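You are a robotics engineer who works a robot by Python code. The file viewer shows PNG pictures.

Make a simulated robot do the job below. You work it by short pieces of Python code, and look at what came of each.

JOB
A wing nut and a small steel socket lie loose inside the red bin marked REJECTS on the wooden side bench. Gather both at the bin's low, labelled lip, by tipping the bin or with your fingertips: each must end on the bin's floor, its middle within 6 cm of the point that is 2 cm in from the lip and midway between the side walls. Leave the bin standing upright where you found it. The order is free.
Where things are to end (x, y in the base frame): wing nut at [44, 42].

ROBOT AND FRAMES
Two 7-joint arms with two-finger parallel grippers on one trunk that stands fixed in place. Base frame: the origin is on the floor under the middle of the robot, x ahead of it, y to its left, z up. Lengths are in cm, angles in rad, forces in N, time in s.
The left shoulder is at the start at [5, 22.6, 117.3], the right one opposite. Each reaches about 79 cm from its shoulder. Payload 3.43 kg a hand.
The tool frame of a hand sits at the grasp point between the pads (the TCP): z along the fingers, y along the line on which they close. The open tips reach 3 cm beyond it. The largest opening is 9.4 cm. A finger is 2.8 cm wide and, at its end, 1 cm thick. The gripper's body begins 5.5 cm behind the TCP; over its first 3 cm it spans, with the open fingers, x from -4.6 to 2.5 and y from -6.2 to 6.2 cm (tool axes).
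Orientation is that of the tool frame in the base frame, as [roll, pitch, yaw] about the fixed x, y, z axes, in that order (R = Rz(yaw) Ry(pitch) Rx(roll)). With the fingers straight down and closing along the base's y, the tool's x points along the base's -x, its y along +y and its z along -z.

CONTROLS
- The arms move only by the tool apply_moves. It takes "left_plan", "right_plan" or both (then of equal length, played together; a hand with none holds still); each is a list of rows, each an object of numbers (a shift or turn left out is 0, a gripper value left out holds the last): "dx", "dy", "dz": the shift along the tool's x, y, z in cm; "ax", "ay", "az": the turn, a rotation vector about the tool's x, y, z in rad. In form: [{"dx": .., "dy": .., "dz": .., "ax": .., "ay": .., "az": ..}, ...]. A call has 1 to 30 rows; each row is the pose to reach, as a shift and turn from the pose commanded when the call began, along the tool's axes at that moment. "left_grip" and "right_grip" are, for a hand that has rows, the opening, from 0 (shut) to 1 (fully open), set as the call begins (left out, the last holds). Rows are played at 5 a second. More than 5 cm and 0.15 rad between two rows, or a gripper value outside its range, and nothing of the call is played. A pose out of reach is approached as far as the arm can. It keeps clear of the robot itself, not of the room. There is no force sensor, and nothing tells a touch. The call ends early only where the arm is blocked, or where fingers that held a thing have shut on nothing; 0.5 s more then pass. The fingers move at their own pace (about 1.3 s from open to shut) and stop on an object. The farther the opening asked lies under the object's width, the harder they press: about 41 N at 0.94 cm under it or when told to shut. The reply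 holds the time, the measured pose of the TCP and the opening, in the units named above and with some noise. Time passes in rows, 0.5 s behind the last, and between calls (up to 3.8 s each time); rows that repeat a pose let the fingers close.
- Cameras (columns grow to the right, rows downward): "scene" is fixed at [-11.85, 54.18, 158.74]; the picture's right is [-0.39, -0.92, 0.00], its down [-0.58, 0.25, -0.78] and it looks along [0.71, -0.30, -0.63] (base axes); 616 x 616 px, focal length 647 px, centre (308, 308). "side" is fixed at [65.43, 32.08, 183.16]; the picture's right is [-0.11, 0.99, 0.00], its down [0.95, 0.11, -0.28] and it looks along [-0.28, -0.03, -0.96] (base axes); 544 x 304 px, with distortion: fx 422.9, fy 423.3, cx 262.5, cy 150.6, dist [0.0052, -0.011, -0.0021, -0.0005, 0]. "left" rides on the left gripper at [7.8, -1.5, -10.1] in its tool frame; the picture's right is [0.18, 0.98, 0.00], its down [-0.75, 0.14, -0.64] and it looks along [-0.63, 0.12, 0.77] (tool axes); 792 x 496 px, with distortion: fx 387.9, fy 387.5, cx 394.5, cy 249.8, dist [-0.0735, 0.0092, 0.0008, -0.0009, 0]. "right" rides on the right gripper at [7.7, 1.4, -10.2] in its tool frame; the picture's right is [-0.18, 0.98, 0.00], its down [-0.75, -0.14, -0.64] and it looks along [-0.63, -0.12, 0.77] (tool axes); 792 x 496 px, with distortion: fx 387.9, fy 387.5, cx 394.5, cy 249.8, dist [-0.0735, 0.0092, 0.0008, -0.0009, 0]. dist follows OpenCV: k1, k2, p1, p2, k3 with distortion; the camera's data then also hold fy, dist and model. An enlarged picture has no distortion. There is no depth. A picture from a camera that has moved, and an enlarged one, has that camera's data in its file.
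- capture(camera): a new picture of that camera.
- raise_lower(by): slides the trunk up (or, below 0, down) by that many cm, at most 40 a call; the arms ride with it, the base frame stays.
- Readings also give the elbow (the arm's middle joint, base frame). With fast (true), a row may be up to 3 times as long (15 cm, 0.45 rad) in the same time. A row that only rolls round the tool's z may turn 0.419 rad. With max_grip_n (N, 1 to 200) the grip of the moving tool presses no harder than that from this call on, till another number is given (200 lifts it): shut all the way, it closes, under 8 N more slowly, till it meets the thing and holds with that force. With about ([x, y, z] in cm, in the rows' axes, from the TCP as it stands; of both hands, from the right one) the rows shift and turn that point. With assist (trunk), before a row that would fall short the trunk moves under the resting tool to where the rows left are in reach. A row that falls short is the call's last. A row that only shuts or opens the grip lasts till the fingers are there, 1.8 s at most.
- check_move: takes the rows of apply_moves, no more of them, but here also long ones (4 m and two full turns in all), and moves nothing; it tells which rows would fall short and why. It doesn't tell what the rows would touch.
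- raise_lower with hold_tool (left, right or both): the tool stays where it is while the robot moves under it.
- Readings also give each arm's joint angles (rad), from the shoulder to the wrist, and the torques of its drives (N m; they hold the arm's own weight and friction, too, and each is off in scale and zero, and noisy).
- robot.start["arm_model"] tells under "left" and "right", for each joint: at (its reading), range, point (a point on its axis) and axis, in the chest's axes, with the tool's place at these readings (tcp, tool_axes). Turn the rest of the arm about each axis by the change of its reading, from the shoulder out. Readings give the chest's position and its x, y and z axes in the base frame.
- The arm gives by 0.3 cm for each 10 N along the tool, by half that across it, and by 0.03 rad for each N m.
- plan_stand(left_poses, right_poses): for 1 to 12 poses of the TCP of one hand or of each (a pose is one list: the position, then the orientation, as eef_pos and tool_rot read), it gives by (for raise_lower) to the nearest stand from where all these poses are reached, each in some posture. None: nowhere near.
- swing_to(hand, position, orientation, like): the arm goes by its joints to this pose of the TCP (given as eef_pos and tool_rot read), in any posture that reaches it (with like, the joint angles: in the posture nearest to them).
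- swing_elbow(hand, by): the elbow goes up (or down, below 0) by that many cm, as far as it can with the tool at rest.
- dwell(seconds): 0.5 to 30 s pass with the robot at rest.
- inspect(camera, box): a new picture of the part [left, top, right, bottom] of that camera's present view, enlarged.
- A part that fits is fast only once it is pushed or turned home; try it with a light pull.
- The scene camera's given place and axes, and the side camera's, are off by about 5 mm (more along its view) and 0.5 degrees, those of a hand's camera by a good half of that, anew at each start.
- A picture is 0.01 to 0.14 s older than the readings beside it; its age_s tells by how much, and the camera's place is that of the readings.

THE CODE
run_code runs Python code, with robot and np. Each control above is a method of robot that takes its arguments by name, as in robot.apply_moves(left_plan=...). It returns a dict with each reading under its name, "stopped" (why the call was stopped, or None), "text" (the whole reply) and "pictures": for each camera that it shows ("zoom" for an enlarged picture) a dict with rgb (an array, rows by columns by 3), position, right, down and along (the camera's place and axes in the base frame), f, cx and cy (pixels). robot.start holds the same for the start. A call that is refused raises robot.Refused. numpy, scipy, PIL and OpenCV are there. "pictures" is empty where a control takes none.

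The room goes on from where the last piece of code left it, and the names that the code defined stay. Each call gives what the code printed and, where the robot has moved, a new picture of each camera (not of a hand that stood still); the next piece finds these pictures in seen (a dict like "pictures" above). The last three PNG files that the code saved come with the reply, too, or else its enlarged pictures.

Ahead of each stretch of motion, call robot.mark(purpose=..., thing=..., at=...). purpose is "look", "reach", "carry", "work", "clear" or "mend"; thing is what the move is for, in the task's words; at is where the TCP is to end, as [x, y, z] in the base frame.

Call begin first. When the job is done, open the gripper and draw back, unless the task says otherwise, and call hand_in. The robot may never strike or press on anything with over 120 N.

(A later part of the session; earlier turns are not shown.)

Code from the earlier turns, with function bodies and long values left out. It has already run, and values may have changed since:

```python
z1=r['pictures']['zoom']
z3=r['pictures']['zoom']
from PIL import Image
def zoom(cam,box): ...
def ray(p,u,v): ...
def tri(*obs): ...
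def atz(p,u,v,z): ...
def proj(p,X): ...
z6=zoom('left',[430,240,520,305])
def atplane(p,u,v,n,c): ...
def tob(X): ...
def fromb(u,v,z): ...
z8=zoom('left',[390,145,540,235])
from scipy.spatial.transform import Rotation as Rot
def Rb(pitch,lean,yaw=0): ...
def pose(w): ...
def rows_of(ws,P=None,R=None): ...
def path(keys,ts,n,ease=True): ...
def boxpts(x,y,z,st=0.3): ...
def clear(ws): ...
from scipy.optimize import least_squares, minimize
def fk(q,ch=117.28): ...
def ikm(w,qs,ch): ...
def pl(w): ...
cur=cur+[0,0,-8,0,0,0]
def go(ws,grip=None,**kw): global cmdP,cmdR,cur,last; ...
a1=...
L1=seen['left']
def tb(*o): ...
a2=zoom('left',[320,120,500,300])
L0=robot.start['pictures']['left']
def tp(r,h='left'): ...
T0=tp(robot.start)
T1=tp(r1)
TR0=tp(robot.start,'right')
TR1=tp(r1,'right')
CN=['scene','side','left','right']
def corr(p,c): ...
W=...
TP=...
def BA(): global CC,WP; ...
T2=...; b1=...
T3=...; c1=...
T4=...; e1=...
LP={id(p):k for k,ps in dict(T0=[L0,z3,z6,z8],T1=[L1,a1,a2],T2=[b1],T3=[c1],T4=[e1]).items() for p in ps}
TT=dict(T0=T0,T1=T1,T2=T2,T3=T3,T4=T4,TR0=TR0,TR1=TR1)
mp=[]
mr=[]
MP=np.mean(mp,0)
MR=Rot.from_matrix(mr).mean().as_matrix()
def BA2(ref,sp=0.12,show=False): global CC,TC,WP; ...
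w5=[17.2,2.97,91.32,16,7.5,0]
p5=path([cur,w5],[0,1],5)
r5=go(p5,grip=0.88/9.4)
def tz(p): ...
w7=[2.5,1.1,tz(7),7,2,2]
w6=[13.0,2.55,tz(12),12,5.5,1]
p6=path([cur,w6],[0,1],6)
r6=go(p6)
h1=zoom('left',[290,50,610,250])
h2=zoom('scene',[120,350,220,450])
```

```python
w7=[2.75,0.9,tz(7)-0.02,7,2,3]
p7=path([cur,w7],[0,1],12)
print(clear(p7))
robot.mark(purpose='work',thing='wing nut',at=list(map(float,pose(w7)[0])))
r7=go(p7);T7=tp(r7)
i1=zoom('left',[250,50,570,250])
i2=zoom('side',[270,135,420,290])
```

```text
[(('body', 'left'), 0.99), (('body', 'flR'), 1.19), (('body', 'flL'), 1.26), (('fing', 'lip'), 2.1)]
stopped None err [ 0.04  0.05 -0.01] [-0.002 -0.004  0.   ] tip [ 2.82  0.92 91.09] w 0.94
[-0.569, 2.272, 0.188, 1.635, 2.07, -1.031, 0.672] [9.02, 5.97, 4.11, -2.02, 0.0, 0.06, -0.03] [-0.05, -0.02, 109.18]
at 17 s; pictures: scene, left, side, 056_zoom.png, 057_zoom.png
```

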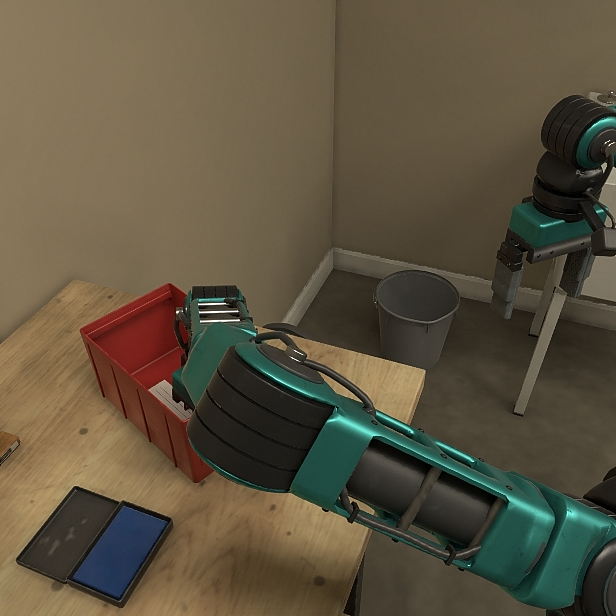

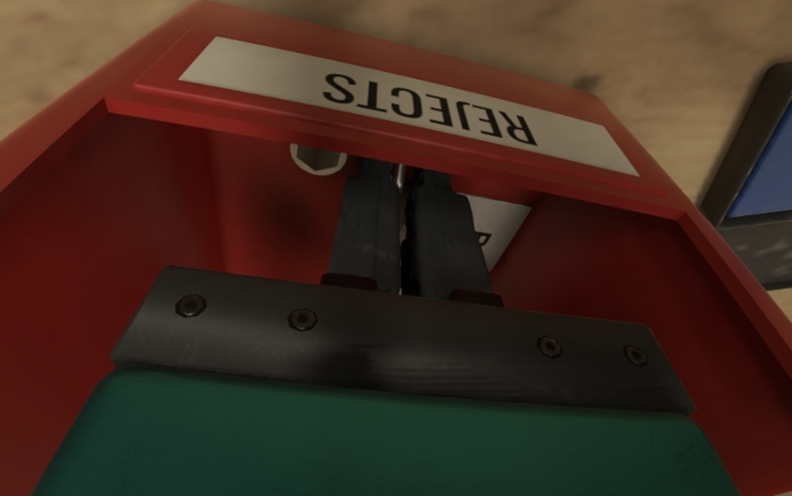

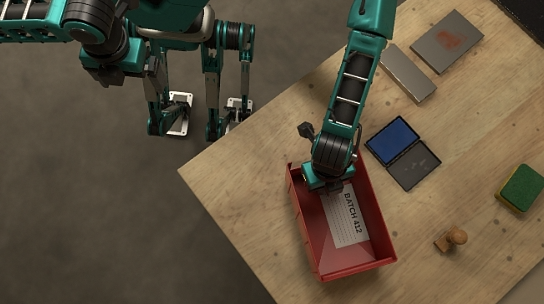

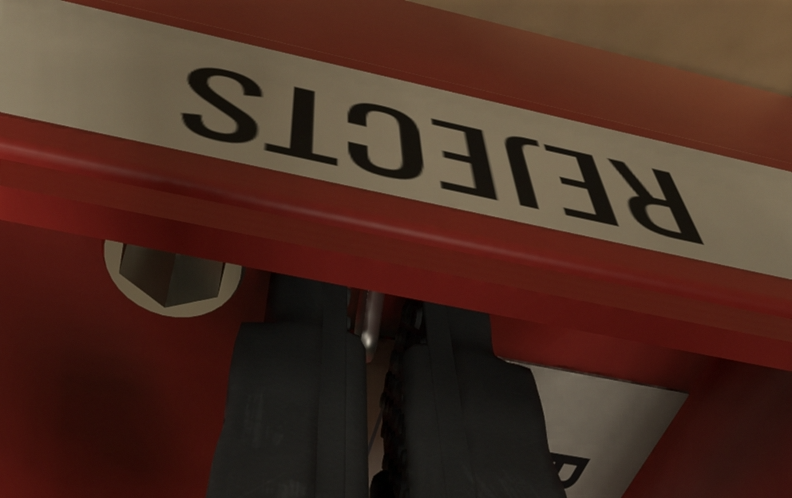

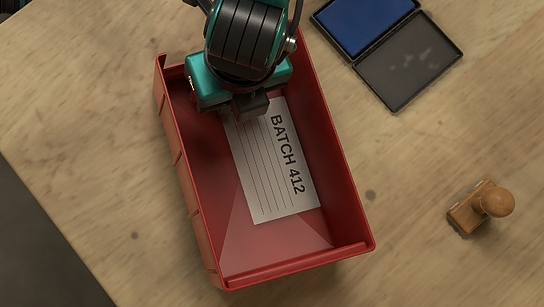

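```python
w8=[4.6,0.5,99.5,3,0,0]
p8=path([cur,[4.4,0.95,92.3,6,2,3],w8],[0,2.8,10],7)
print(clear(p8))
robot.mark(purpose='clear',thing='wing nut',at=list(map(float,pose(w8)[0])))
r8=go(p8)
j1=zoom('left',[250,0,570,200])
j2=zoom('side',[270,135,420,290])
```

```text
[(('body', 'flL'), 1.57), (('body', 'flR'), 1.76), (('body', 'left'), 1.93), (('body', 'right'), 2.15)]
stopped None err [-0.01 -0.05  0.01] [ 0.002 -0.004  0.003] tip [ 4.59  0.46 99.51] w 0.94
[-0.56, 2.314, 0.325, 1.389, 2.229, -1.325, 0.466] [9.72, 6.18, 4.03, -1.86, -0.04, 0.17, 0.07] [-0.06, -0.01, 109.19]
at 19 s; pictures: scene, left, side, 060_zoom.png, 061_zoom.png
```

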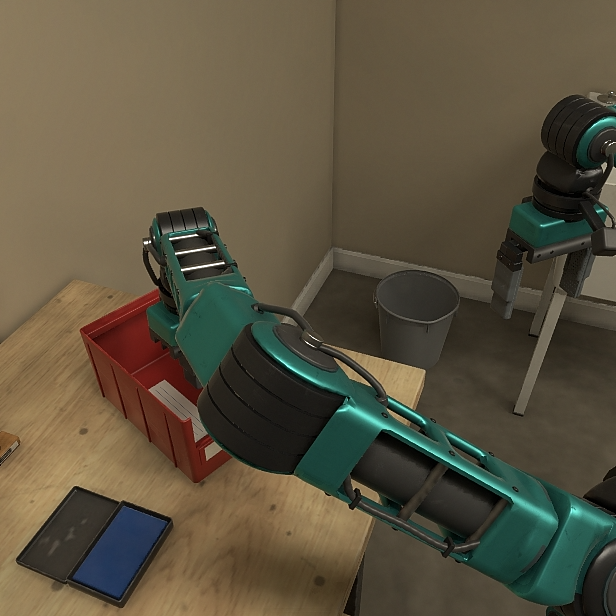

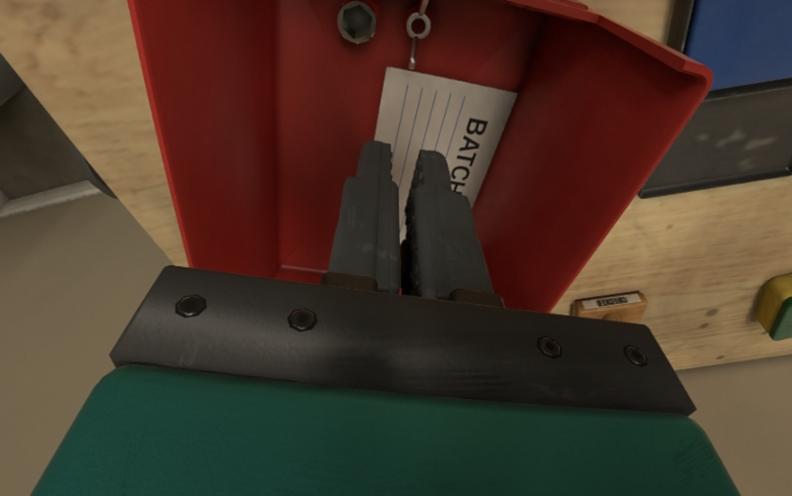

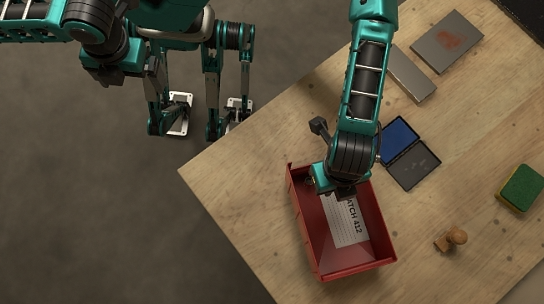

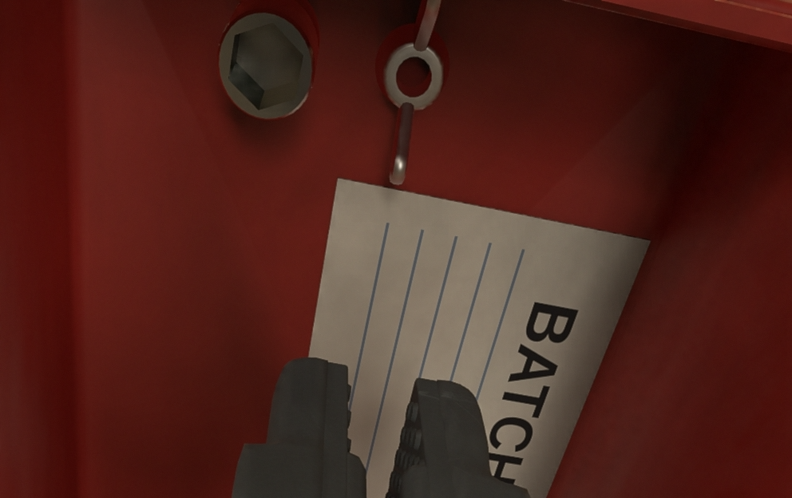

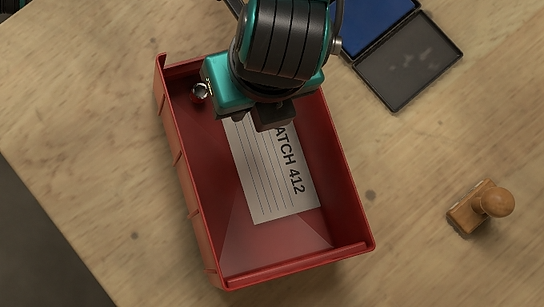

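```python
q=corr(j1,CC['left'])
for n,X in dict(nut=atz(q,413,76,91.4),socket=atz(q,265,65,93.15)).items(): print(n,X,np.hypot(X[0]-44,X[1]-42).round(2))
w9=[-11,-2,110,0,0,-12]
p9=path([cur,[2.5,0.3,105.5,2,0,-1],w9],[0,6.5,21],9)
robot.mark(purpose='clear',thing='red bin',at=list(map(float,pose(w9)[0])))
r9=go(p9,grip=1.0)
k1=zoom('side',[270,135,420,290])
Image.fromarray(np.vstack([z1['rgb'],k1['rgb']]).astype('uint8')).save('before_after.png')
```

```text
nut [44.5 43.1 91.4] 1.21
socket [45.56 40.38 93.15] 2.25
stopped None err [-0.12  0.07 -0.18] [-0.002 -0.     0.   ] tip [-11.09  -1.9  109.82] w 9.41
[-0.01, 2.22, 0.333, 1.833, 2.281, -1.656, 0.578] [5.29, 6.3, 4.18, -2.71, 0.07, -0.01, 0.04] [-0.06, 0.0, 109.24]
at 21 s; pictures: scene, left, side, before_after.png
```

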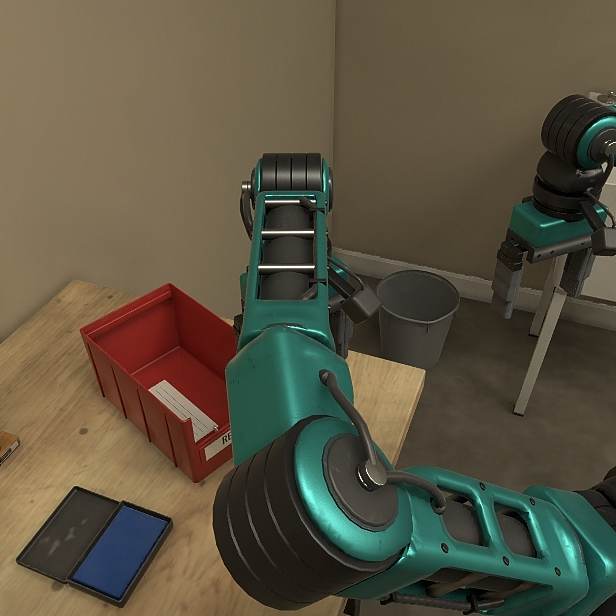

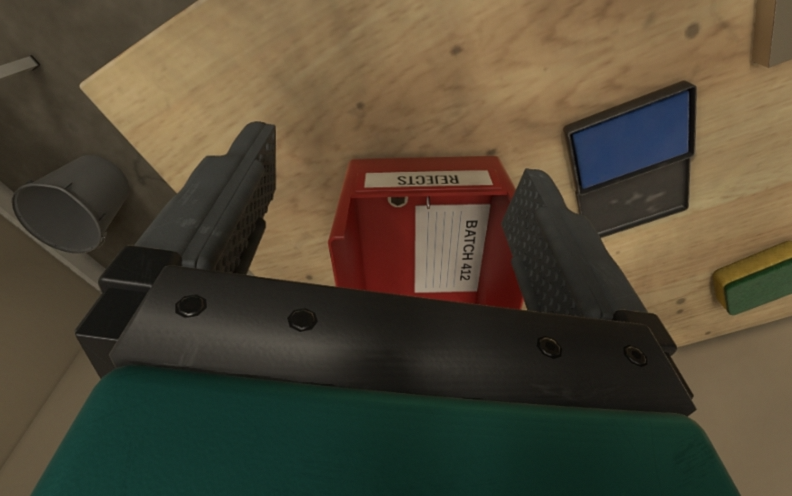

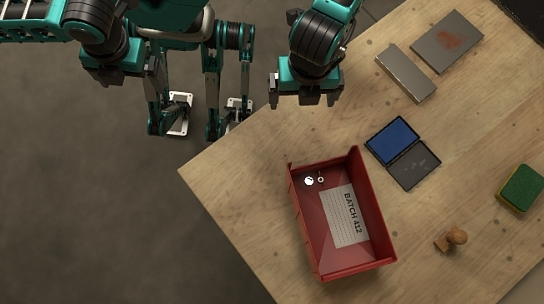

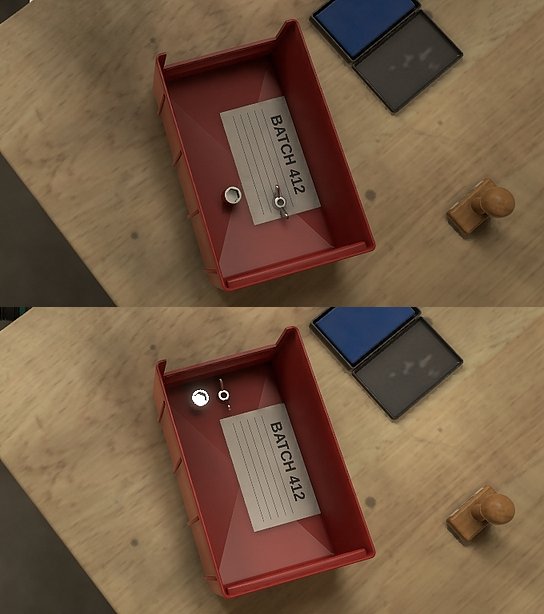

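Request:
hand_in()

```text
Handed in.
```

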